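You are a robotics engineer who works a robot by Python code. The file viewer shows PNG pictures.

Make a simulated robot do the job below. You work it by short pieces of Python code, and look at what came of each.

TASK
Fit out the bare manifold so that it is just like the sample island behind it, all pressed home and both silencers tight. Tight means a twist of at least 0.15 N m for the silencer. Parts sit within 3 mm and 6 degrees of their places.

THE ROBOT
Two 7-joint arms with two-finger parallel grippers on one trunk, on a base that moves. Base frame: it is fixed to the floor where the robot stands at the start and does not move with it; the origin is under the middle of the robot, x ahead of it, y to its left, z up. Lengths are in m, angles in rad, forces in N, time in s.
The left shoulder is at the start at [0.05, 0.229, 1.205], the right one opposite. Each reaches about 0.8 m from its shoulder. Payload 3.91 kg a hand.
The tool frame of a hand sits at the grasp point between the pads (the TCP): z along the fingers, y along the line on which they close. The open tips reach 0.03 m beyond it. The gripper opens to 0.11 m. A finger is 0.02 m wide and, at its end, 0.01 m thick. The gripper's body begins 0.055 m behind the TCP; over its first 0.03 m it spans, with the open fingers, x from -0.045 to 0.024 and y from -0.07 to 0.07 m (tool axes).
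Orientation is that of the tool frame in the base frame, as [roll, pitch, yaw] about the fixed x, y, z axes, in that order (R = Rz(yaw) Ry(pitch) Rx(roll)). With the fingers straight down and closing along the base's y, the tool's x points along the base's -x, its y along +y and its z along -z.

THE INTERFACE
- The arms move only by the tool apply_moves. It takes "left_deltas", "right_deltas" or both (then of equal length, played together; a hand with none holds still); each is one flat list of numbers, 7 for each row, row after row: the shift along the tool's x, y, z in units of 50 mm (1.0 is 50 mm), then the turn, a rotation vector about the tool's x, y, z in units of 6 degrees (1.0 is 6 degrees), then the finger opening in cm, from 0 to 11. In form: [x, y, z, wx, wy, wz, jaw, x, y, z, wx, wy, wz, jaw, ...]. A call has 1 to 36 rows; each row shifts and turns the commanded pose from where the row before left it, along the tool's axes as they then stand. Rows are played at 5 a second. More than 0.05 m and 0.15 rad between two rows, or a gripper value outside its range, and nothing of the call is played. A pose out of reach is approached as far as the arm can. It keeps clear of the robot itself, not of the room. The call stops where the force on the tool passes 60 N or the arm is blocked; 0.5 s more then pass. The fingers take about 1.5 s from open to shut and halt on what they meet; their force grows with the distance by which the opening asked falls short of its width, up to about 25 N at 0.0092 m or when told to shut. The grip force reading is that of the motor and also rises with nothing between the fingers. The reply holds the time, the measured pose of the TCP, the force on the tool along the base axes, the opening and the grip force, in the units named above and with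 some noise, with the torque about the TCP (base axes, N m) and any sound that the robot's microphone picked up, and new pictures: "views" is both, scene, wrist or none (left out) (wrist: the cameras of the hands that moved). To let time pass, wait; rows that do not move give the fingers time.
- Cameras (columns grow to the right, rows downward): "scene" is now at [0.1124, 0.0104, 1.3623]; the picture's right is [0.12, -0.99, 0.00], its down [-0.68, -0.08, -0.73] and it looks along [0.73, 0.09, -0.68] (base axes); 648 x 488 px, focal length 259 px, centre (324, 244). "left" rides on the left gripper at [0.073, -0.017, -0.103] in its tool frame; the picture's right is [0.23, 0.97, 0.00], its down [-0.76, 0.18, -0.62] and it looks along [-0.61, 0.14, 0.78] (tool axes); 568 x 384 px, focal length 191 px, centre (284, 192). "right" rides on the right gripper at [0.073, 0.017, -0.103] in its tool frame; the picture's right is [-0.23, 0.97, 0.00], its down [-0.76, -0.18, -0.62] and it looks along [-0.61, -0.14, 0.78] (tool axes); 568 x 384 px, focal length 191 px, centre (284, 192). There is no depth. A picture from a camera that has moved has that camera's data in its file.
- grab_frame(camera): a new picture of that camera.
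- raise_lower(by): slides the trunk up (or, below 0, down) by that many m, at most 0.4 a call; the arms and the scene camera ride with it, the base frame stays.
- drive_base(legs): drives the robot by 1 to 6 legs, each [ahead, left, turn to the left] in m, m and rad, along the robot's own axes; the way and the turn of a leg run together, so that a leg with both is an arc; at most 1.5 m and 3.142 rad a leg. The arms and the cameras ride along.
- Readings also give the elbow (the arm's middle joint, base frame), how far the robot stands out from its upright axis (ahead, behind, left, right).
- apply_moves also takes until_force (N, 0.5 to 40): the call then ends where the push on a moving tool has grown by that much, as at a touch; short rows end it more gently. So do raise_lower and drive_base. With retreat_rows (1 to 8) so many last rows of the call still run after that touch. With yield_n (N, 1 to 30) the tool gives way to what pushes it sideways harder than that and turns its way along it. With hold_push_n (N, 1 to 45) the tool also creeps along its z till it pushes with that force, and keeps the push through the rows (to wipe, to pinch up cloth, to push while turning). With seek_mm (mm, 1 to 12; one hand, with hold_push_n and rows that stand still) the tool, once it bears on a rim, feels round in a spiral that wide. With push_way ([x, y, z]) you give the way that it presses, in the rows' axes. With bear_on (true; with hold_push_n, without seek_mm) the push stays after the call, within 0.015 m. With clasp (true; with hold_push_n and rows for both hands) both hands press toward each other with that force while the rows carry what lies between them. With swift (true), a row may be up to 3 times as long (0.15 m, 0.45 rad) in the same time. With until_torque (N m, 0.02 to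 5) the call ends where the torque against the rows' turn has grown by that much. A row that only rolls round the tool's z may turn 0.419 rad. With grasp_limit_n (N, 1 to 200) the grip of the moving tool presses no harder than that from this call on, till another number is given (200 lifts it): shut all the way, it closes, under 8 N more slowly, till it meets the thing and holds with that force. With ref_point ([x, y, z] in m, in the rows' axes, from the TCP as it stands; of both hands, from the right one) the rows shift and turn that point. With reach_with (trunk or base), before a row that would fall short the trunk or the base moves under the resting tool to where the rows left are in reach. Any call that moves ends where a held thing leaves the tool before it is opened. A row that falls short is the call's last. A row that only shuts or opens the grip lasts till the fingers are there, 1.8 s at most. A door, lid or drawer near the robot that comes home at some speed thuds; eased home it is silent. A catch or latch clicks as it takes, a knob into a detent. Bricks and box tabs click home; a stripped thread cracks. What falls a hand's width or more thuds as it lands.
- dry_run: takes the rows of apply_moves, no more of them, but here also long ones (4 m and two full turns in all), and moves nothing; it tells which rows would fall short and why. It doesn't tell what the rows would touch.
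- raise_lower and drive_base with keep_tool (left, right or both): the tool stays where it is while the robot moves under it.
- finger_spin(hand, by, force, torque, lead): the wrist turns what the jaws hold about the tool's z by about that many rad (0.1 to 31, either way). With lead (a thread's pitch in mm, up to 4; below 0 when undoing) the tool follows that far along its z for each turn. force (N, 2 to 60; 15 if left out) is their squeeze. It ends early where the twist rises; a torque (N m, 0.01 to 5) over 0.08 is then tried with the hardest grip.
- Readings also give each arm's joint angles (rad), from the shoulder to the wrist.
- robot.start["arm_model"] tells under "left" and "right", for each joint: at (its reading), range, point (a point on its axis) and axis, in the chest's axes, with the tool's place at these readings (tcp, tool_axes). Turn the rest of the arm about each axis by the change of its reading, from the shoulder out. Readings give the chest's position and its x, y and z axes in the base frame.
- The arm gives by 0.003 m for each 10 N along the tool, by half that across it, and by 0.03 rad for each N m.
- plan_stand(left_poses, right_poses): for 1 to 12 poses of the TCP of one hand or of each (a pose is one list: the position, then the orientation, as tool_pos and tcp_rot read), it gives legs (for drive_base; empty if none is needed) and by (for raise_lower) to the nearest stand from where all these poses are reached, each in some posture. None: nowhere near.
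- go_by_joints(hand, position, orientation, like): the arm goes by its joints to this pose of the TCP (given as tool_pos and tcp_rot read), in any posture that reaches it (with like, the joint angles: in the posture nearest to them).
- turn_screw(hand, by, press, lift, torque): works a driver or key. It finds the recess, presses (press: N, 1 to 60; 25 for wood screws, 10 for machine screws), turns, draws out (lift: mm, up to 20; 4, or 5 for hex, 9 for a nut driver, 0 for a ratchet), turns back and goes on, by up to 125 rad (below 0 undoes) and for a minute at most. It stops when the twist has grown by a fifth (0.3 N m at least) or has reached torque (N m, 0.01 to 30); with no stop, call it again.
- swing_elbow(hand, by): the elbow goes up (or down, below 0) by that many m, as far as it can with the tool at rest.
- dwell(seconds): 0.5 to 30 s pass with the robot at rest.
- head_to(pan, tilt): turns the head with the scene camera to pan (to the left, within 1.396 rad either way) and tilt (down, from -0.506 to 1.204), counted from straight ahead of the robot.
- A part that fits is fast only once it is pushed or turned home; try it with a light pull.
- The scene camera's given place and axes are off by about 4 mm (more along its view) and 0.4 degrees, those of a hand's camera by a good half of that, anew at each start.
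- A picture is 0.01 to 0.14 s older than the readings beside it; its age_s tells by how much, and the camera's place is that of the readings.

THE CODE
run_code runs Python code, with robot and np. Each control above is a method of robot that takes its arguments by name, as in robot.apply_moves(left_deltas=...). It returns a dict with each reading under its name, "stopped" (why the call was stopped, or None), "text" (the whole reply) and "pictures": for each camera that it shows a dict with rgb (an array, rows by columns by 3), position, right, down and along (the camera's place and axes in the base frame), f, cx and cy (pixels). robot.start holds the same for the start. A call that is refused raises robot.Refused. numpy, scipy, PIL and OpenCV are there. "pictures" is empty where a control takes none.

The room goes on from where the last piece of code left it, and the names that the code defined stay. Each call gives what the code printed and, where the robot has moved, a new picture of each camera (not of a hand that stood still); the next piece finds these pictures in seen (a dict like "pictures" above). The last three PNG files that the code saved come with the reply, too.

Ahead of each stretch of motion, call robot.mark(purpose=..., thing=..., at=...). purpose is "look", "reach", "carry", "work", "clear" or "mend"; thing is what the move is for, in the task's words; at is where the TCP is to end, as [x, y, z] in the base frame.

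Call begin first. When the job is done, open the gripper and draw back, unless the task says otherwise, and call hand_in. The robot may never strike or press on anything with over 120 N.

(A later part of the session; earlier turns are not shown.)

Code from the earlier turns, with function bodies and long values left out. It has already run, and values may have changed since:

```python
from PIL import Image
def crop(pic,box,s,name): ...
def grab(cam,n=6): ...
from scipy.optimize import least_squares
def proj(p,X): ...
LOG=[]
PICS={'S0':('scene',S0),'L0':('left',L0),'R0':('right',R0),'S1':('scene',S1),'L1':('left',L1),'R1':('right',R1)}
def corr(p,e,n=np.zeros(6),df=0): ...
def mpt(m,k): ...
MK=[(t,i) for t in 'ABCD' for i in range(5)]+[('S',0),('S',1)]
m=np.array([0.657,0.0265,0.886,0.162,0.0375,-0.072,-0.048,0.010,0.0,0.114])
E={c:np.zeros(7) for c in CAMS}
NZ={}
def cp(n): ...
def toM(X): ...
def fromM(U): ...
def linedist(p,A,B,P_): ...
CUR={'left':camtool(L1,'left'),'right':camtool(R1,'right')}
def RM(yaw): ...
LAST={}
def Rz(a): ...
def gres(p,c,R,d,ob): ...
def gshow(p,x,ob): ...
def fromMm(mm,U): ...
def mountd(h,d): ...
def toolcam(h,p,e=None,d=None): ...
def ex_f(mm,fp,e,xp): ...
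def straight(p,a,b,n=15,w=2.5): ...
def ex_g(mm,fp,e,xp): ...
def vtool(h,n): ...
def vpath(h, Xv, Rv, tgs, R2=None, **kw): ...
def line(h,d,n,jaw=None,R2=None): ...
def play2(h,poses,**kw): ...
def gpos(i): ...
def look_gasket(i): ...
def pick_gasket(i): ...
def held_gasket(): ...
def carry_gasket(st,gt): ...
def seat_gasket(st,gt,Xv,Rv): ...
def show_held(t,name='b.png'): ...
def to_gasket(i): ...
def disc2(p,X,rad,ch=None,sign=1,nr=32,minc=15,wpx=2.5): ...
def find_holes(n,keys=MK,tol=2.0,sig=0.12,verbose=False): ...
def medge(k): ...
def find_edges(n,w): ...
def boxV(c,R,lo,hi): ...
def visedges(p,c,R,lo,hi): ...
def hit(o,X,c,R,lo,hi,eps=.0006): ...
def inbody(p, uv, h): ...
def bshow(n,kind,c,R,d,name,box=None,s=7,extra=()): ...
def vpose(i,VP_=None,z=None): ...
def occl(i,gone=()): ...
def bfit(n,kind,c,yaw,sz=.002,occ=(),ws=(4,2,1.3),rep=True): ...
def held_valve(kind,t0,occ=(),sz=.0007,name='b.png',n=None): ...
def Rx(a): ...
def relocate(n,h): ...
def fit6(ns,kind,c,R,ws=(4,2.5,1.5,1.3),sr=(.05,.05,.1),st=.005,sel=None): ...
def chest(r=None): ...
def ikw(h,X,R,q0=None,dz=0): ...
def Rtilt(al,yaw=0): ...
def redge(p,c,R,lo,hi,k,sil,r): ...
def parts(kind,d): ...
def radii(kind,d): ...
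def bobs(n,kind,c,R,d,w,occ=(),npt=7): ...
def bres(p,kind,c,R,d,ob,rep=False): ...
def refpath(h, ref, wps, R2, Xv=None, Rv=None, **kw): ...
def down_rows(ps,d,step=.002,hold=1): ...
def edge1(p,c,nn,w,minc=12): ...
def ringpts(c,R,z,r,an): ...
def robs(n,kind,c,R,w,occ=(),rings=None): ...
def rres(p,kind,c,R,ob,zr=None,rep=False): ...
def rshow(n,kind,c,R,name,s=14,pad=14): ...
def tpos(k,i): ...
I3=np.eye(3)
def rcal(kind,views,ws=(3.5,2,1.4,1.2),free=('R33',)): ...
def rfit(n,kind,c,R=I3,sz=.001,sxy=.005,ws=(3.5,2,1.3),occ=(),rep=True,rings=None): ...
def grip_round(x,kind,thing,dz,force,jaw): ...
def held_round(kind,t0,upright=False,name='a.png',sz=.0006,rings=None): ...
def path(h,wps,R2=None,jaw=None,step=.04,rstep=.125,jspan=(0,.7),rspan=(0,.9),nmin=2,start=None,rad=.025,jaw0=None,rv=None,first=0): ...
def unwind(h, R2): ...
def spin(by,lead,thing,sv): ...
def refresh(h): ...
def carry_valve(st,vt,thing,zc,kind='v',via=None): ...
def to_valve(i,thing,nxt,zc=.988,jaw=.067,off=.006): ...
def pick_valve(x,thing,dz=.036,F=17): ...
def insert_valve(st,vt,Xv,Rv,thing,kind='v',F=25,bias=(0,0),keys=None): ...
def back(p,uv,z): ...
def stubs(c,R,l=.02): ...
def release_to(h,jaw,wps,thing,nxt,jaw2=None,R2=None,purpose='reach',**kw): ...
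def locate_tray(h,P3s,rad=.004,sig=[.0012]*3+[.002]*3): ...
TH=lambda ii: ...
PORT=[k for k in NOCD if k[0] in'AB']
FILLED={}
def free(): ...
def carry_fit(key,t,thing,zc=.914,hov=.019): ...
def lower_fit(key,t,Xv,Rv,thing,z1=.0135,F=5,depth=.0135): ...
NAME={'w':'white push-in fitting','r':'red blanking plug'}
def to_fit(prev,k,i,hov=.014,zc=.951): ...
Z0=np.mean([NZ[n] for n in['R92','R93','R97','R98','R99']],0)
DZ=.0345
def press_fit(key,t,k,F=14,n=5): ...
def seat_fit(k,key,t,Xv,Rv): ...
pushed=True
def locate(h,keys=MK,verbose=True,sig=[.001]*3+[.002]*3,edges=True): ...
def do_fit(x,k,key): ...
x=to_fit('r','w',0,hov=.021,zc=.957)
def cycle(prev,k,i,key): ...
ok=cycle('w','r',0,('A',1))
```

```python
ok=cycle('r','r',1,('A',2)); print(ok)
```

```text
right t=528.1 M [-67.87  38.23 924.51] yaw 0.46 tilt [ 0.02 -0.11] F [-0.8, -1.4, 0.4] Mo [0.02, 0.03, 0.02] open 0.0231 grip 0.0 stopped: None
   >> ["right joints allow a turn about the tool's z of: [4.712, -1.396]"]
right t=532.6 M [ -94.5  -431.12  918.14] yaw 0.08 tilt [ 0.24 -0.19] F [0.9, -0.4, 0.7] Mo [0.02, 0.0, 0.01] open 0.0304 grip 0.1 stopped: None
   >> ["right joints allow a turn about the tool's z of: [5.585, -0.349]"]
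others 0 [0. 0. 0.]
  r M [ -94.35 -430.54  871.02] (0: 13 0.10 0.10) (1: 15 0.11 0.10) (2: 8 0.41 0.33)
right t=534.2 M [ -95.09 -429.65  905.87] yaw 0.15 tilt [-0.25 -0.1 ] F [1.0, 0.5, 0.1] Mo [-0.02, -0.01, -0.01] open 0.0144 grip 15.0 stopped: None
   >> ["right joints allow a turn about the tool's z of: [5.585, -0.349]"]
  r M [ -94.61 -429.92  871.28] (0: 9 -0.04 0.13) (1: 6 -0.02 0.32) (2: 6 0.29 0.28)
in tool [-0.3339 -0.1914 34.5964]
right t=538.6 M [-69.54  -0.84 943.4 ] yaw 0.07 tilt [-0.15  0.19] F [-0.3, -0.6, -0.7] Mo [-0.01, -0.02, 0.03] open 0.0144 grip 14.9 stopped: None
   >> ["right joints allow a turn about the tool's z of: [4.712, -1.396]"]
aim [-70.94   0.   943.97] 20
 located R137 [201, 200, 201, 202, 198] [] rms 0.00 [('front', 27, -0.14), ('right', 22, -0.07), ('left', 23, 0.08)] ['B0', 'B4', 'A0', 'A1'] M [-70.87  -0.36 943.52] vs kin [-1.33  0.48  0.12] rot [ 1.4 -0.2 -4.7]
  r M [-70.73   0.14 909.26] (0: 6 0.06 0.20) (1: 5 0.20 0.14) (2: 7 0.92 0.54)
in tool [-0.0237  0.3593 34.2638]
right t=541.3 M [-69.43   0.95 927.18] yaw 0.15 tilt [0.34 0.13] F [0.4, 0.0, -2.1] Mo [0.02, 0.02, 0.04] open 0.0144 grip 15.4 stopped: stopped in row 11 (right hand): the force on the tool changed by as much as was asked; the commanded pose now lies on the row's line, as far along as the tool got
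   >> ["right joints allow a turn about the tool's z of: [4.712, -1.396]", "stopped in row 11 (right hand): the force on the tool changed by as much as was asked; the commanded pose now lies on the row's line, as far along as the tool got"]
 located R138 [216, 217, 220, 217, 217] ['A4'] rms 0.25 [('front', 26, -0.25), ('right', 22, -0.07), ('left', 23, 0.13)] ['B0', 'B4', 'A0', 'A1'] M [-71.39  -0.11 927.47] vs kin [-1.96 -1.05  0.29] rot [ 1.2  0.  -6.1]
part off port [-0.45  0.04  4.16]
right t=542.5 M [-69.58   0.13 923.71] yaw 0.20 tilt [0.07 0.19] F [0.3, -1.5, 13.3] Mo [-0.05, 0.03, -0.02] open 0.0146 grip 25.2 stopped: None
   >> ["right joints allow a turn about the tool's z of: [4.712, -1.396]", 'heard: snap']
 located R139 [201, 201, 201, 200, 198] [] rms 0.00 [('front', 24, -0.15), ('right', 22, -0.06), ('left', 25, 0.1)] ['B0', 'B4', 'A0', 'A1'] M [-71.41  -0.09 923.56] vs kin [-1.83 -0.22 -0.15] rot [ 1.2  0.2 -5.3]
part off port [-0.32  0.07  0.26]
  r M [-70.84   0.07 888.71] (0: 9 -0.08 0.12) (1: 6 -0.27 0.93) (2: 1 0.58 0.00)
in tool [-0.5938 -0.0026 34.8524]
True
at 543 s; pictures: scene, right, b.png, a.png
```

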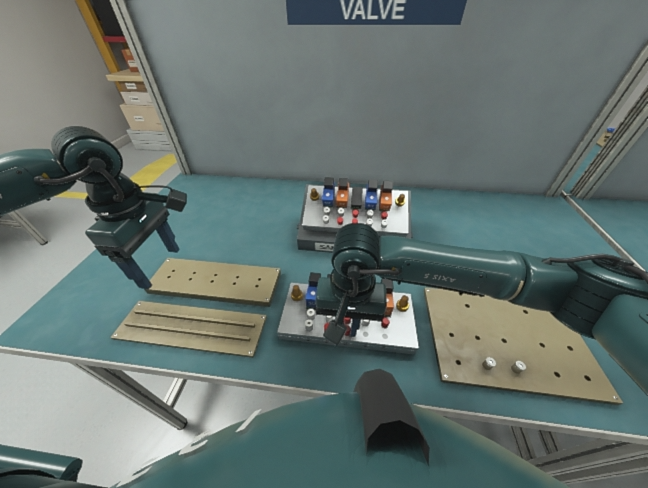

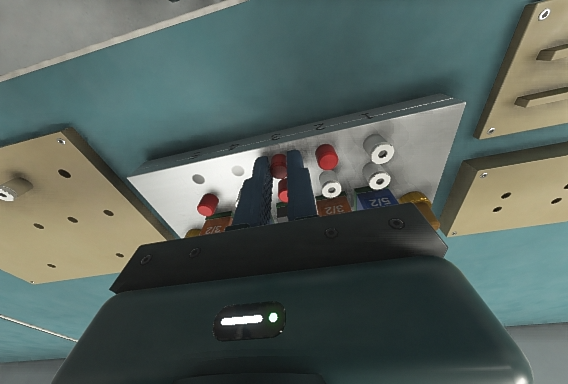

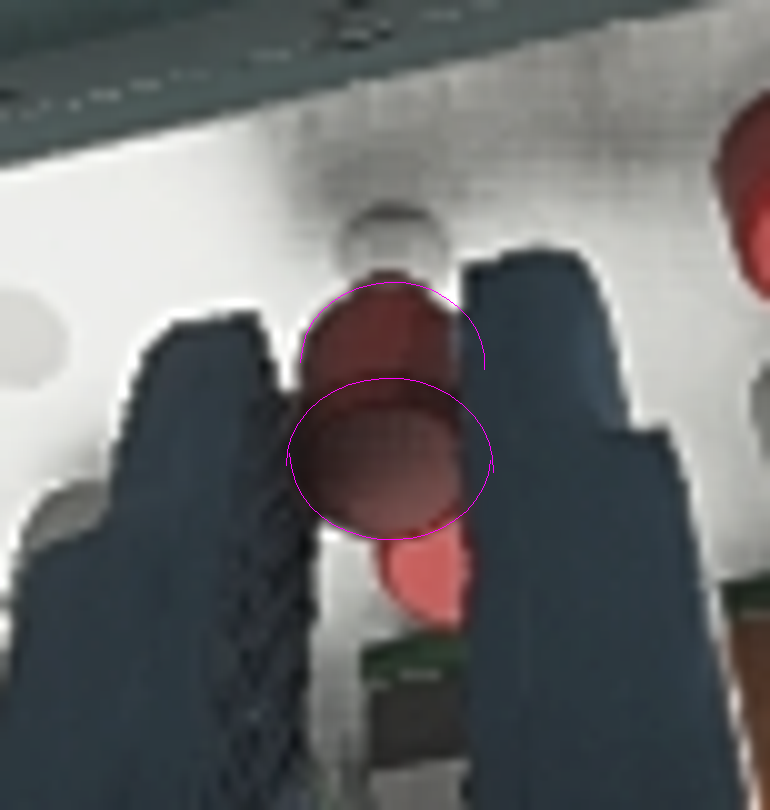

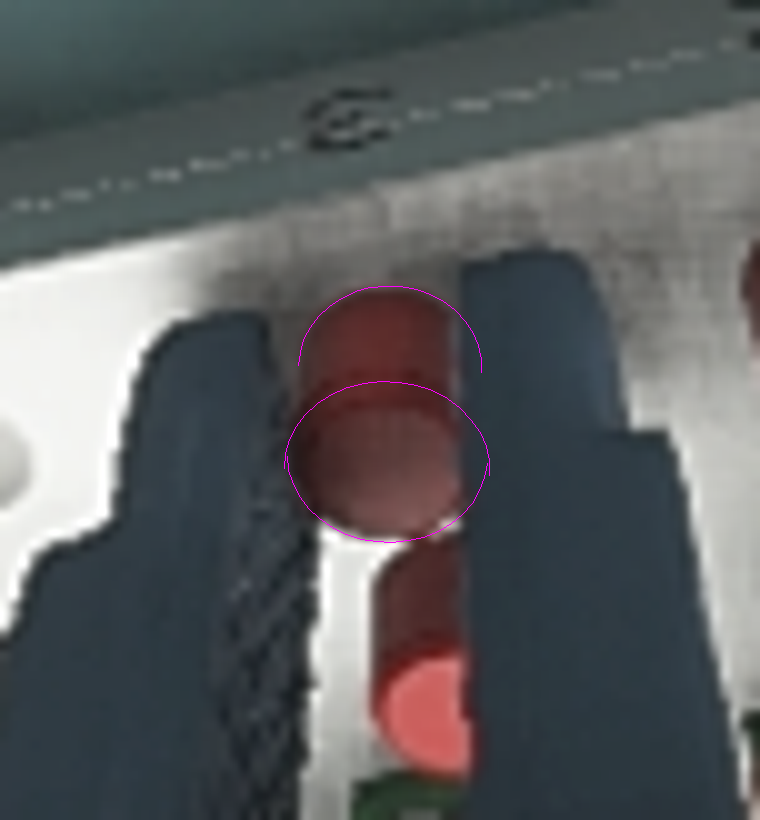

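```python
ok=cycle('r','w',1,('A',3)); print(ok)
```

```text
right t=543.7 M [-68.97   1.01 923.8 ] yaw 0.18 tilt [0.32 0.23] F [-1.2, -0.1, 0.0] Mo [-0.02, 0.03, -0.02] open 0.0231 grip 0.0 stopped: None
   >> ["right joints allow a turn about the tool's z of: [4.712, -1.396]"]
right t=546.7 M [ -95.32 -260.28  918.45] yaw -0.16 tilt [ 0.23 -0.25] F [-0.3, 0.6, 0.2] Mo [-0.01, 0.01, -0.01] open 0.0306 grip 0.1 stopped: None
   >> ["right joints allow a turn about the tool's z of: [5.061, -0.873]"]
others 1 [ 0.95  0.32 -0.14]
  w M [ -94.51 -259.56  870.45] (0: 9 0.14 0.32) (1: 15 -0.09 0.67) (2: 4 -0.86 0.46) (3: 13 -0.24 0.58)
right t=548.2 M [ -94.52 -260.47  903.96] yaw -0.08 tilt [-0.16 -0.18] F [0.2, -0.4, 0.1] Mo [0.0, -0.01, -0.02] open 0.0147 grip 14.8 stopped: None
   >> ["right joints allow a turn about the tool's z of: [5.061, -0.873]"]
  w M [ -93.44 -260.71  869.09] (0: 9 -0.42 0.34) (1: 6 -0.18 0.42) (2: 7 0.22 1.03) (3: 9 0.09 0.27)
in tool [-0.9961 -0.1183 34.8707]
right t=551.1 M [-70.4  -36.68 945.16] yaw -0.08 tilt [-0.08 -0.22] F [0.0, 0.5, -0.9] Mo [0.01, -0.03, -0.02] open 0.0147 grip 14.6 stopped: None
   >> ["right joints allow a turn about the tool's z of: [4.712, -1.396]"]
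aim [-70.94 -36.98 944.25] 12
 located R143 [252, 251, 259, 252, 249] [] rms 0.00 [('front', 23, -0.17), ('right', 23, -0.03), ('left', 23, 0.09)] ['B0', 'B1', 'A0', 'A1', 'A2'] M [-72.91 -35.91 944.32] vs kin [-2.51  0.77 -0.84] rot [ 1.6  0.7 -4.3]
  w M [-71.85 -36.05 909.41] (0: 6 -0.10 0.32) (1: 6 0.03 0.14) (2: 3 0.01 0.14) (3: 10 -0.02 0.42)
in tool [-1.0508 -0.0567 34.9048]
right t=553.8 M [-69.68 -36.74 922.64] yaw 0.40 tilt [-0.18  0.3 ] F [2.8, 0.4, 5.1] Mo [-0.05, 0.01, -0.03] open 0.0147 grip 14.6 stopped: None
   >> ["right joints allow a turn about the tool's z of: [4.712, -1.396]", 'heard: snap']
 located R144 [238, 236, 247, 239, 232] [] rms 0.00 [('front', 10, -0.48), ('right', 22, -0.03), ('left', 22, 0.16)] ['B0', 'B1', 'A0', 'A1', 'A2'] M [-71.72 -37.13 922.78] vs kin [-2.03 -0.39  0.15] rot [ 2.2  0.7 -3.6]
part off port [ 0.37  0.1  -0.97]
  w M [-70.55 -36.99 887.84] (0: 4 -0.31 0.13) (1: 5 0.05 0.36) (2: 3 0.57 1.57) (3: 11 0.00 0.48)
in tool [-1.0441 -0.1094 34.951 ]
True
at 554 s; pictures: scene, right, b.png, a.png
```

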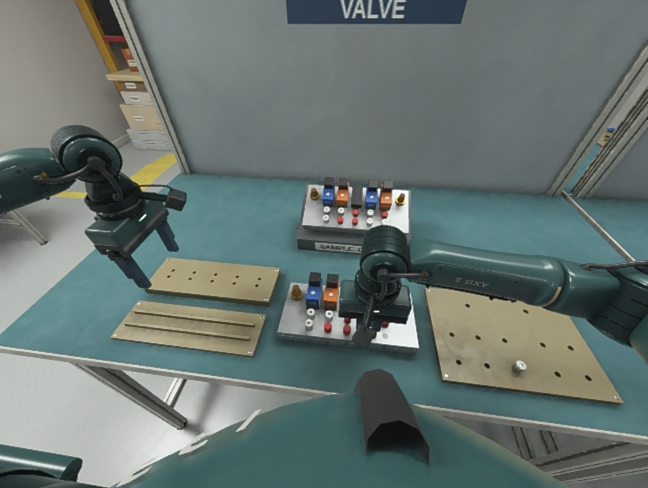

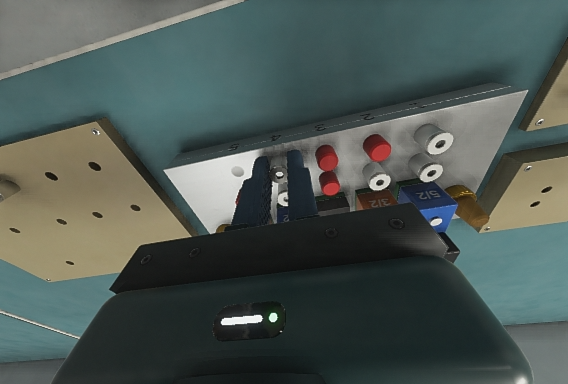

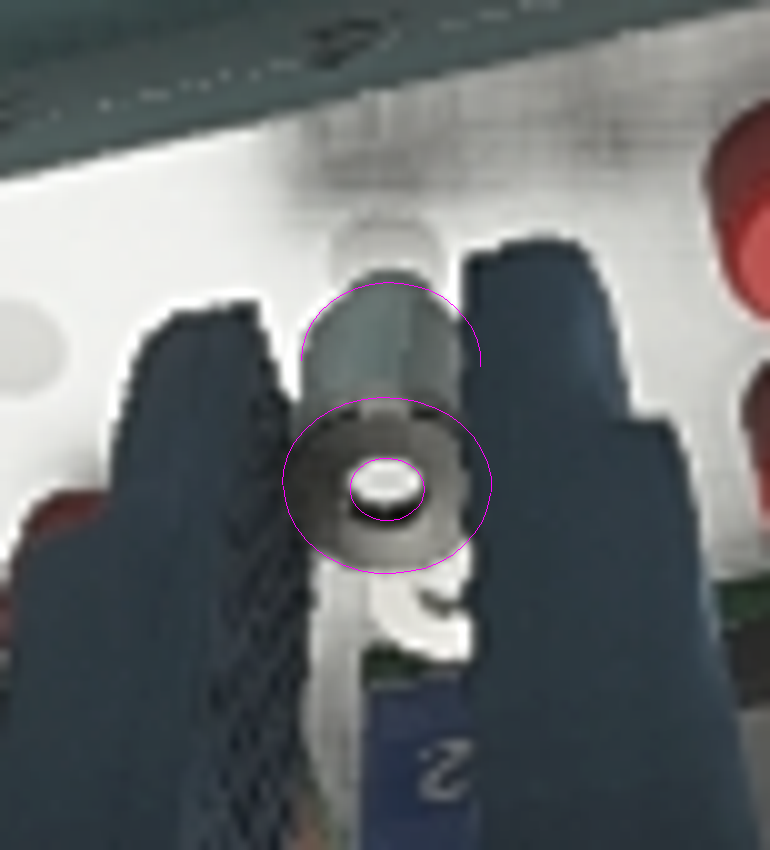

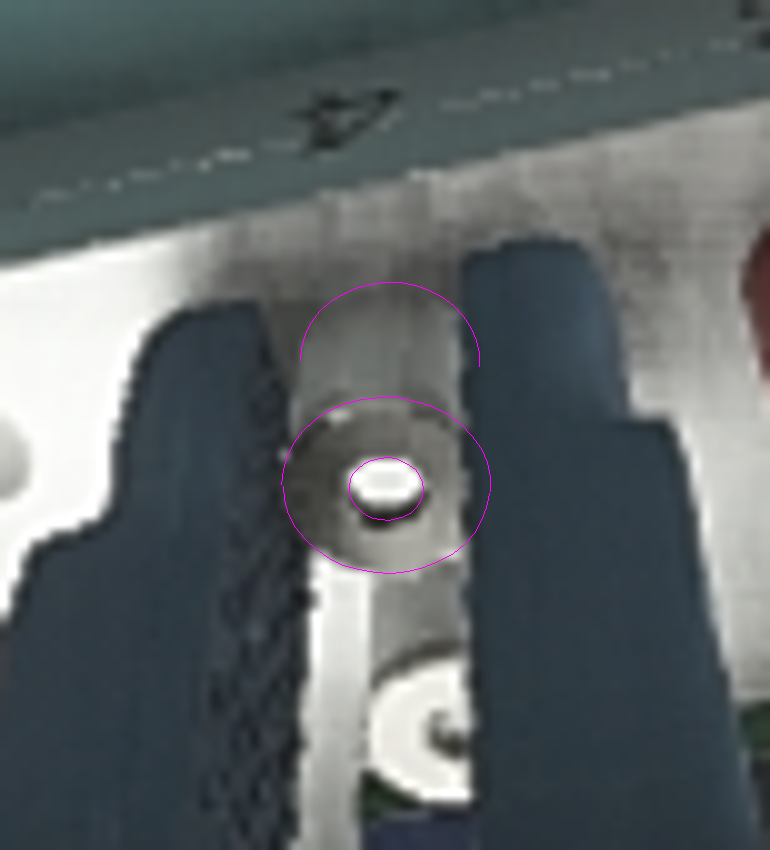

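```python
ok=cycle('w','w',2,('A',4)); print(ok)
```

```text
right t=554.8 M [-68.78 -36.84 923.16] yaw 0.40 tilt [0.04 0.21] F [-0.4, -0.4, -1.1] Mo [0.0, 0.0, 0.01] open 0.0228 grip 0.1 stopped: None
   >> ["right joints allow a turn about the tool's z of: [4.712, -1.396]"]
right t=557.8 M [ -96.1  -311.34  916.86] yaw -0.05 tilt [-0.26  0.02] F [0.3, -0.2, 0.4] Mo [0.01, -0.01, -0.01] open 0.0298 grip 0.0 stopped: None
   >> ["right joints allow a turn about the tool's z of: [5.236, -0.698]"]
others 0 [0. 0. 0.]
  w M [ -93.82 -309.83  870.46] (0: 10 0.14 0.29) (1: 15 -0.08 0.53) (2: 10 -0.34 0.50) (3: 12 -0.15 0.57)
right t=559.2 M [ -94.73 -309.14  904.07] yaw -0.11 tilt [ 0.29 -0.17] F [0.1, -0.4, 0.0] Mo [-0.04, -0.03, 0.01] open 0.0148 grip 16.6 stopped: None
   >> ["right joints allow a turn about the tool's z of: [5.236, -0.698]"]
  w M [ -95.15 -309.21  869.55] (0: 4 0.19 0.61) (1: 6 -0.01 0.39) (2: 3 -0.68 0.59) (3: 11 -0.11 0.45)
in tool [ 0.2255 -0.0019 34.5218]
right t=562.1 M [-71.25 -70.84 947.02] yaw 0.36 tilt [-0.02  0.36] F [0.3, -0.6, -0.3] Mo [0.0, -0.05, 0.02] open 0.0147 grip 16.3 stopped: None
   >> ["right joints allow a turn about the tool's z of: [4.712, -1.396]"]
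aim [-70.94 -73.97 943.9 ] 12
 located R148 [311, 311, 306, 311, 311] [] rms 0.00 [('front', 29, -0.43), ('right', 16, -0.06), ('left', 22, 0.17)] ['B0', 'B1', 'B2', 'A0', 'A1', 'A2', 'A3'] M [-72.81 -72.23 946.28] vs kin [-1.56 -1.4  -0.74] rot [ 2.3 -0.1 -5.7]
  w M [-73.13 -71.82 911.8 ] (0: 8 -0.06 0.43) (1: 5 0.19 0.26) (2: 3 -0.20 0.80) (3: 12 -0.08 0.47)
in tool [ 0.3839  0.1183 34.4801]
right t=565.2 M [-68.42 -72.08 923.15] yaw 0.41 tilt [-0.34  0.33] F [0.5, 0.7, 0.5] Mo [0.0, 0.03, 0.02] open 0.0147 grip 16.5 stopped: stopped in row 13 (right hand): the force on the tool changed by as much as was asked; the commanded pose now lies on the row's line, as far along as the tool got
   >> ["right joints allow a turn about the tool's z of: [4.887, -1.396]", 'heard: snap', "stopped in row 13 (right hand): the force on the tool changed by as much as was asked; the commanded pose now lies on the row's line, as far along as the tool got"]
 located R149 [275, 276, 275, 98, 274] [] rms 0.00 [('front', 23, -0.61), ('right', 16, -0.14), ('left', 19, 0.19)] ['B0', 'B1', 'B2', 'A0', 'A1', 'A2', 'A3'] M [-70.51 -73.95 922.88] vs kin [-2.1  -1.88 -0.27] rot [ 1.2 -0.6 -4.6]
part off port [ 0.38  0.22 -0.5 ]
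  w M [-70.33 -73.76 888.42] (0: 3 -0.21 0.19) (1: 6 0.06 0.37) (2: 3 0.10 0.15) (3: 11 0.18 0.42)
in tool [ 0.0804 -0.0123 34.4548]
True
at 565 s; pictures: scene, right, b.png, a.png
```

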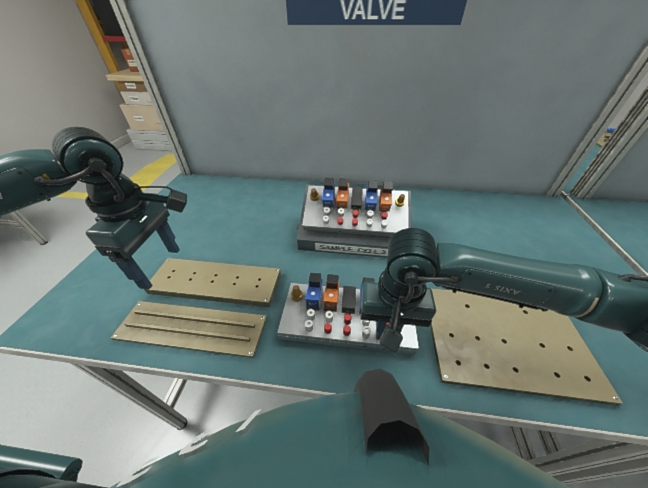

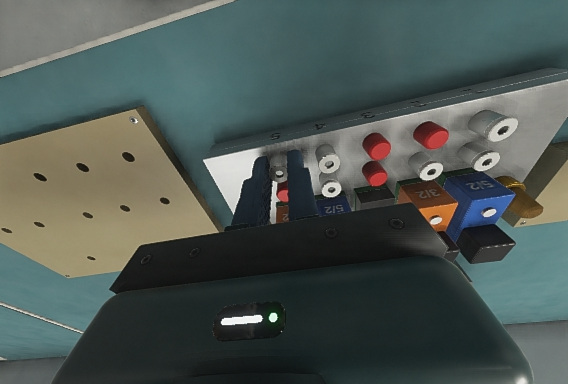

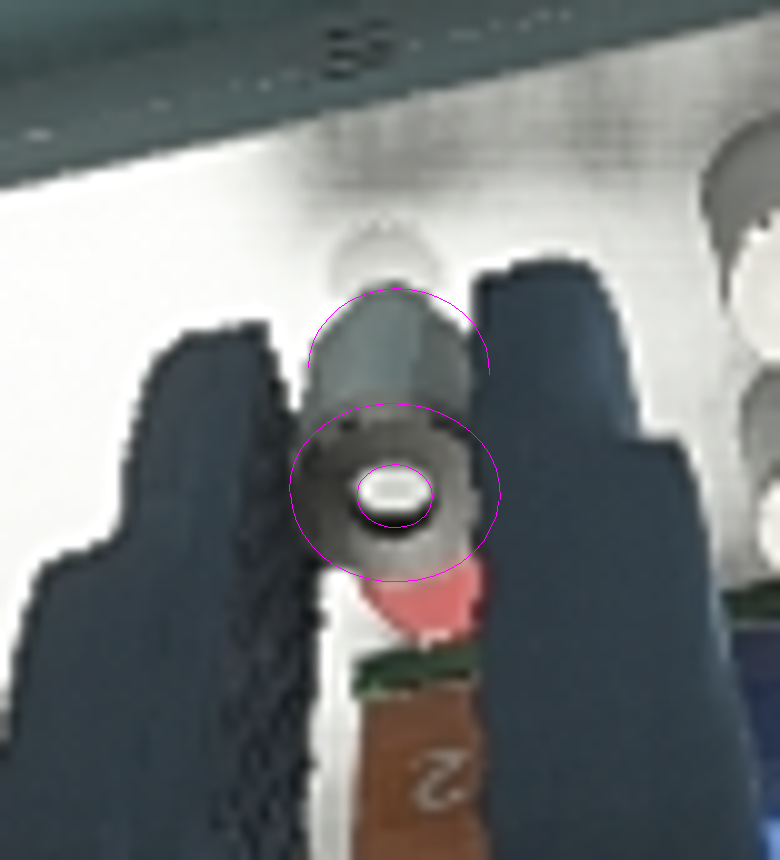

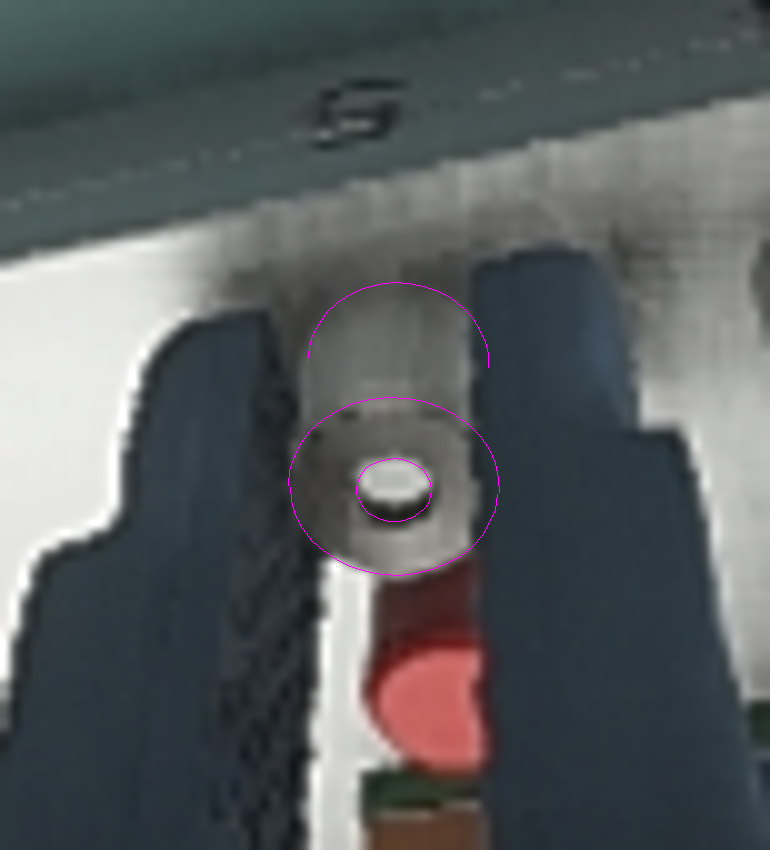

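```python
u0=toM(CUR['right'][0])
W=[fromM([u0[0],u0[1],.965]),fromM([-.08,-.28,1.03])]
n,r=release_to('right',.023,W,NAME['w'],NAME['w'],jaw2=.08,R2=RM(0),purpose='clear',rad=.02,first=.008,jspan=(.4,1))
PICS['S11']=('scene',grab('scene',12)); crop(PICS['S11'][1],(270,170,430,360),6,'a.png')
p=grab('right',6); Image.fromarray(p['rgb']).rotate(180).resize((1420,960),Image.LANCZOS).save('b.png')
print(FILLED)
print([(round(l['clock'],1),[s for s in l['text'].split('\n') if s.startswith('heard')]) for l in LOG if 'heard' in l['text']])
```

```text
right t=565.8 M [-68.37 -72.12 923.11] yaw 0.42 tilt [-0.32  0.31] F [0.3, -0.7, -0.2] Mo [0.0, -0.02, 0.0] open 0.0227 grip 0.1 stopped: None
   >> ["right joints allow a turn about the tool's z of: [4.887, -1.396]"]
right t=568.2 M [ -79.25 -282.65 1030.11] yaw -0.05 tilt [-0.16  0.32] F [0.0, 0.0, 0.7] Mo [-0.02, -0.03, -0.01] open 0.0798 grip 0.1 stopped: None
   >> ["right joints allow a turn about the tool's z of: [5.061, -0.873]"]
{('B', 0): 'w', ('B', 1): 'w', ('B', 2): 'r', ('B', 3): 'w', ('B', 4): 'r', ('A', 0): 'w', ('A', 1): 'r', ('A', 2): 'r', ('A', 3): 'w', ('A', 4): 'w'}
[(84.8, ['heard: snap']), (364.5, ['heard: snap']), (378.4, ['heard: snap']), (399.8, ['heard: snap']), (426.9, ['heard: snap']), (439.7, ['heard: snap']), (451.9, ['heard: snap']), (467.1, ['heard: snap']), (485.2, ['heard: snap']), (501.1, ['heard: snap']), (512.0, ['heard: snap']), (527.1, ['heard: snap']), (542.5, ['heard: snap']), (553.8, ['heard: snap']), (565.2, ['heard: snap'])]
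at 568 s; pictures: scene, right, a.png, b.png
```

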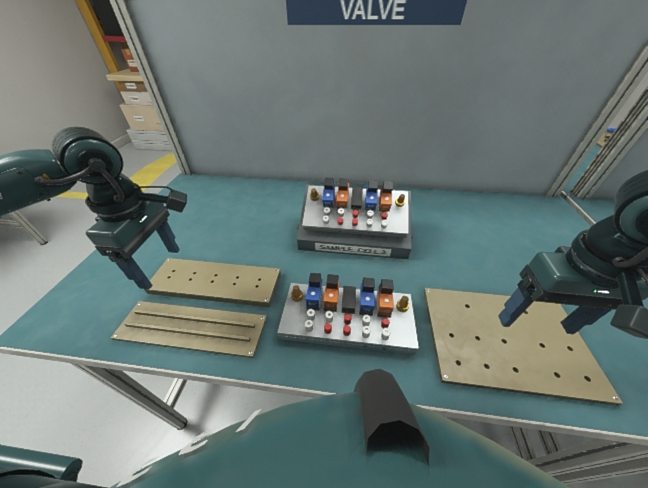

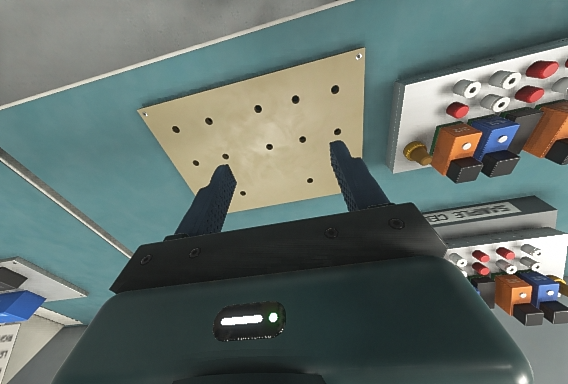

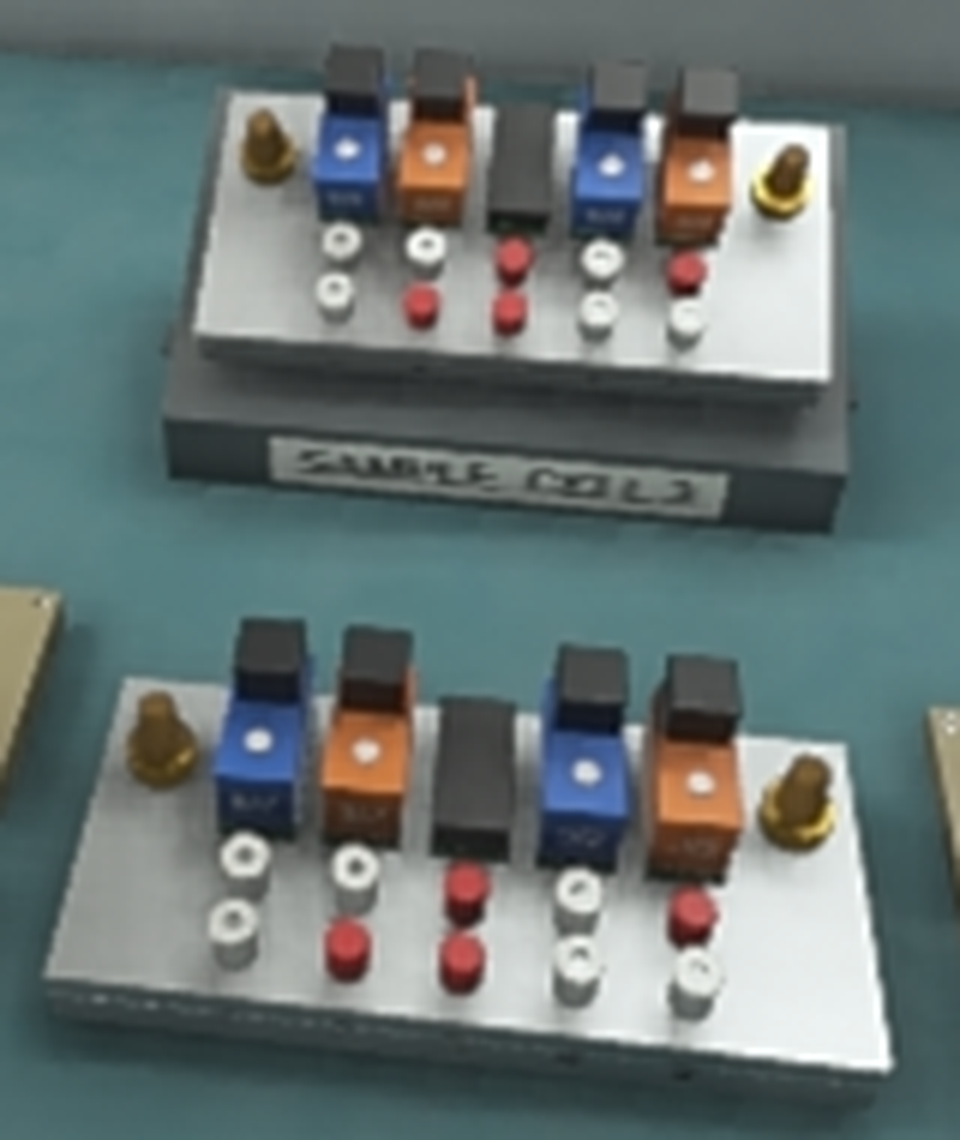

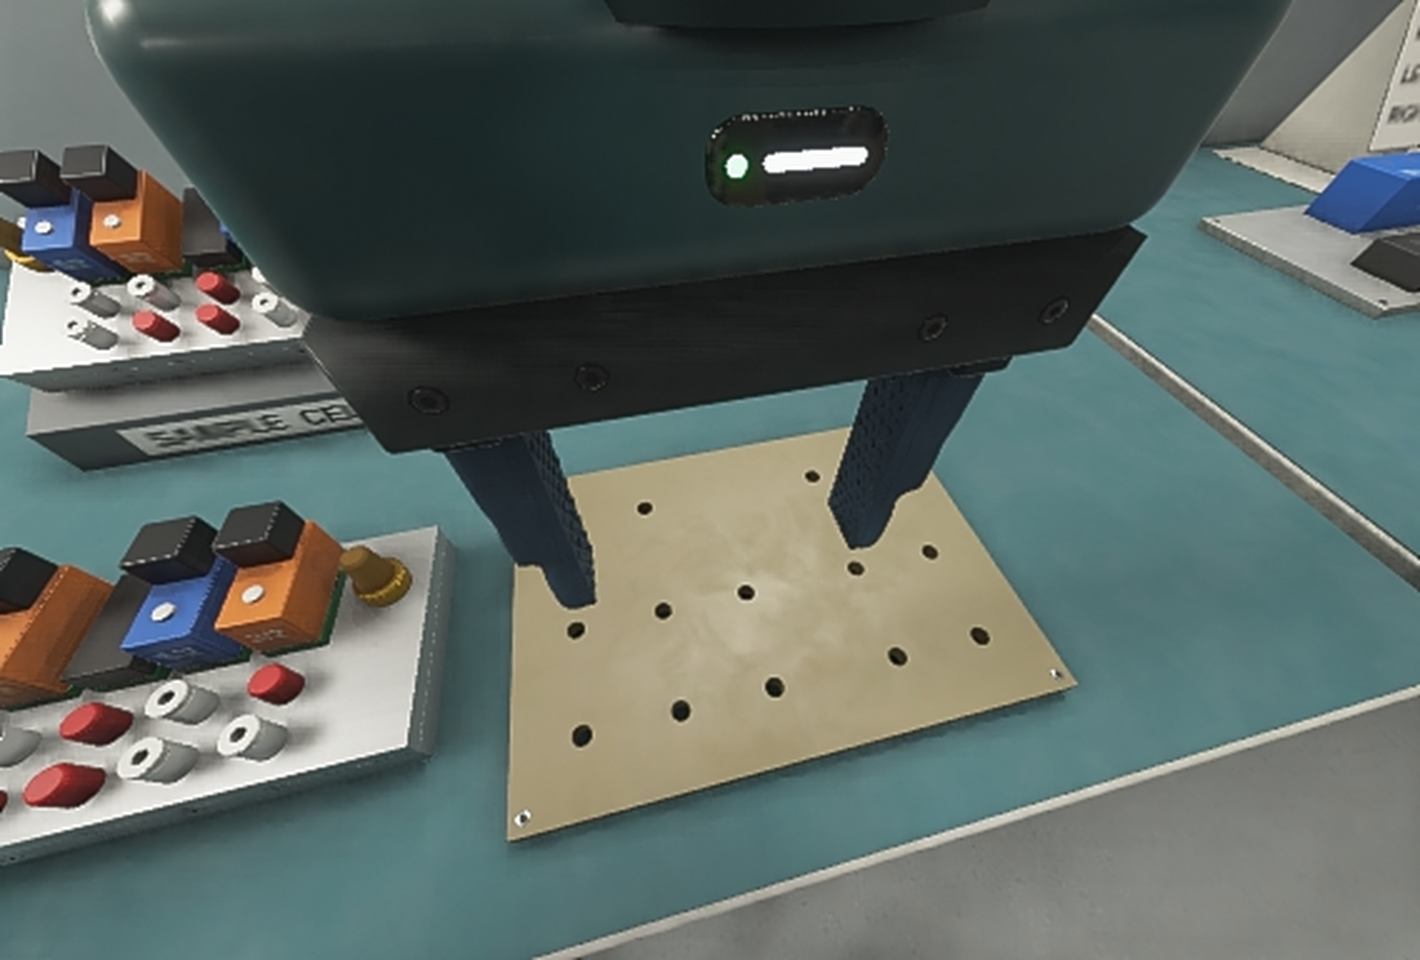

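```python
for l in LOG:
    if 'N m' in l['text'] or 'twist' in l['text']:
        print(l['clock'],[s for s in l['text'].split('\n') if 'N m' in s or 'twist' in s or 'rolled' in s])
for n,k in[('R92',('S',0)),('R97',('S',0)),('L74',('S',1)),('L75',('S',1))]:
    x=rfit(n,'s',mpt(m,k),sz=.003,sxy=.0003); print(n,k,np.round((toM(x)-toM(mpt(m,k)))*1000,2))
rshow('L75','s',mpt(m,('S',1)),I3,'a.png',s=10); rshow('R92','s',mpt(m,('S',0)),I3,'b.png',s=12)
```

```text
208.0 ['fingers rolled: 2.269', 'stopped: the twist at the wrist rose to the torque asked for']
348.1 ['fingers rolled: 7.487', 'stopped: the twist at the wrist rose to the torque asked for']
  s M [  0.03 113.01 888.59] (0: 13 -0.04 0.13) (1: 8 0.24 0.20) (2: 9 0.21 0.13) (3: 2 0.02 0.06) (4: 8 0.14 0.11)
R92 ('S', 0) [-0.02  0.23 -0.29]
  s M [ -0.02 112.9  888.43] (0: 12 -0.03 0.16) (1: 8 0.32 0.26) (2: 5 0.31 0.47) (3: 7 -0.01 0.08) (4: 11 0.14 0.20)
R97 ('S', 0) [-0.07  0.12 -0.45]
  s M [   0.1  -112.9   889.02] (0: 11 -0.13 0.15) (1: 5 0.21 0.42) (2: 13 0.65 0.20) (3: 15 -0.01 0.20) (4: 9 -0.52 0.57)
L74 ('S', 1) [ 0.05 -0.12  0.15]
  s M [   0.07 -112.78  888.7 ] (0: 11 -0.11 0.14) (1: 6 0.07 0.19) (2: 12 0.70 0.16) (3: 15 -0.01 0.16) (4: 7 -0.63 0.51)
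L75 ('S', 1) [ 0.02 -0.01 -0.18]
at 568 s; pictures: a.png, b.png
```

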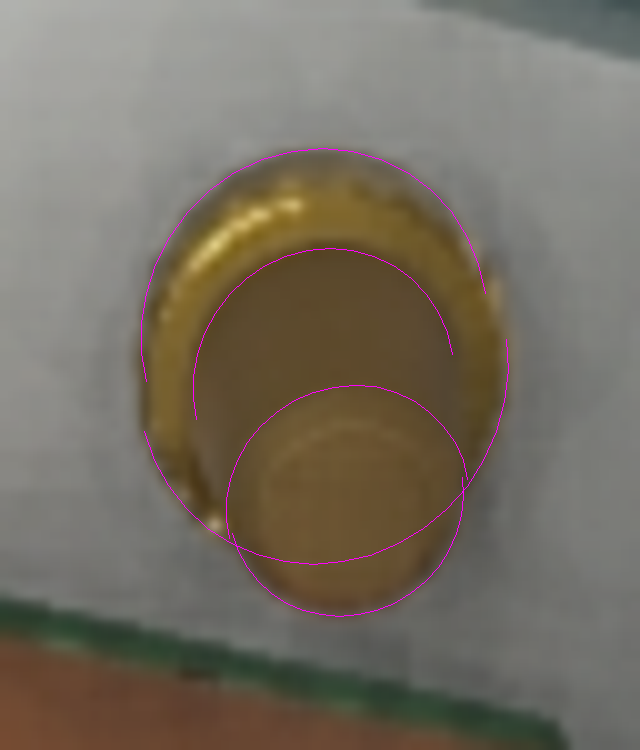

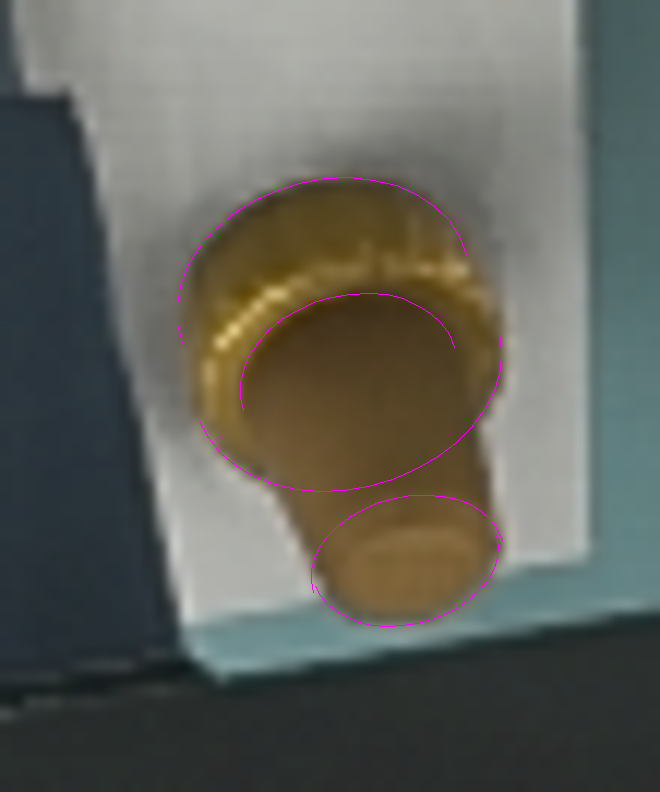

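Request:
hand_in()

```text
Handed in.
```

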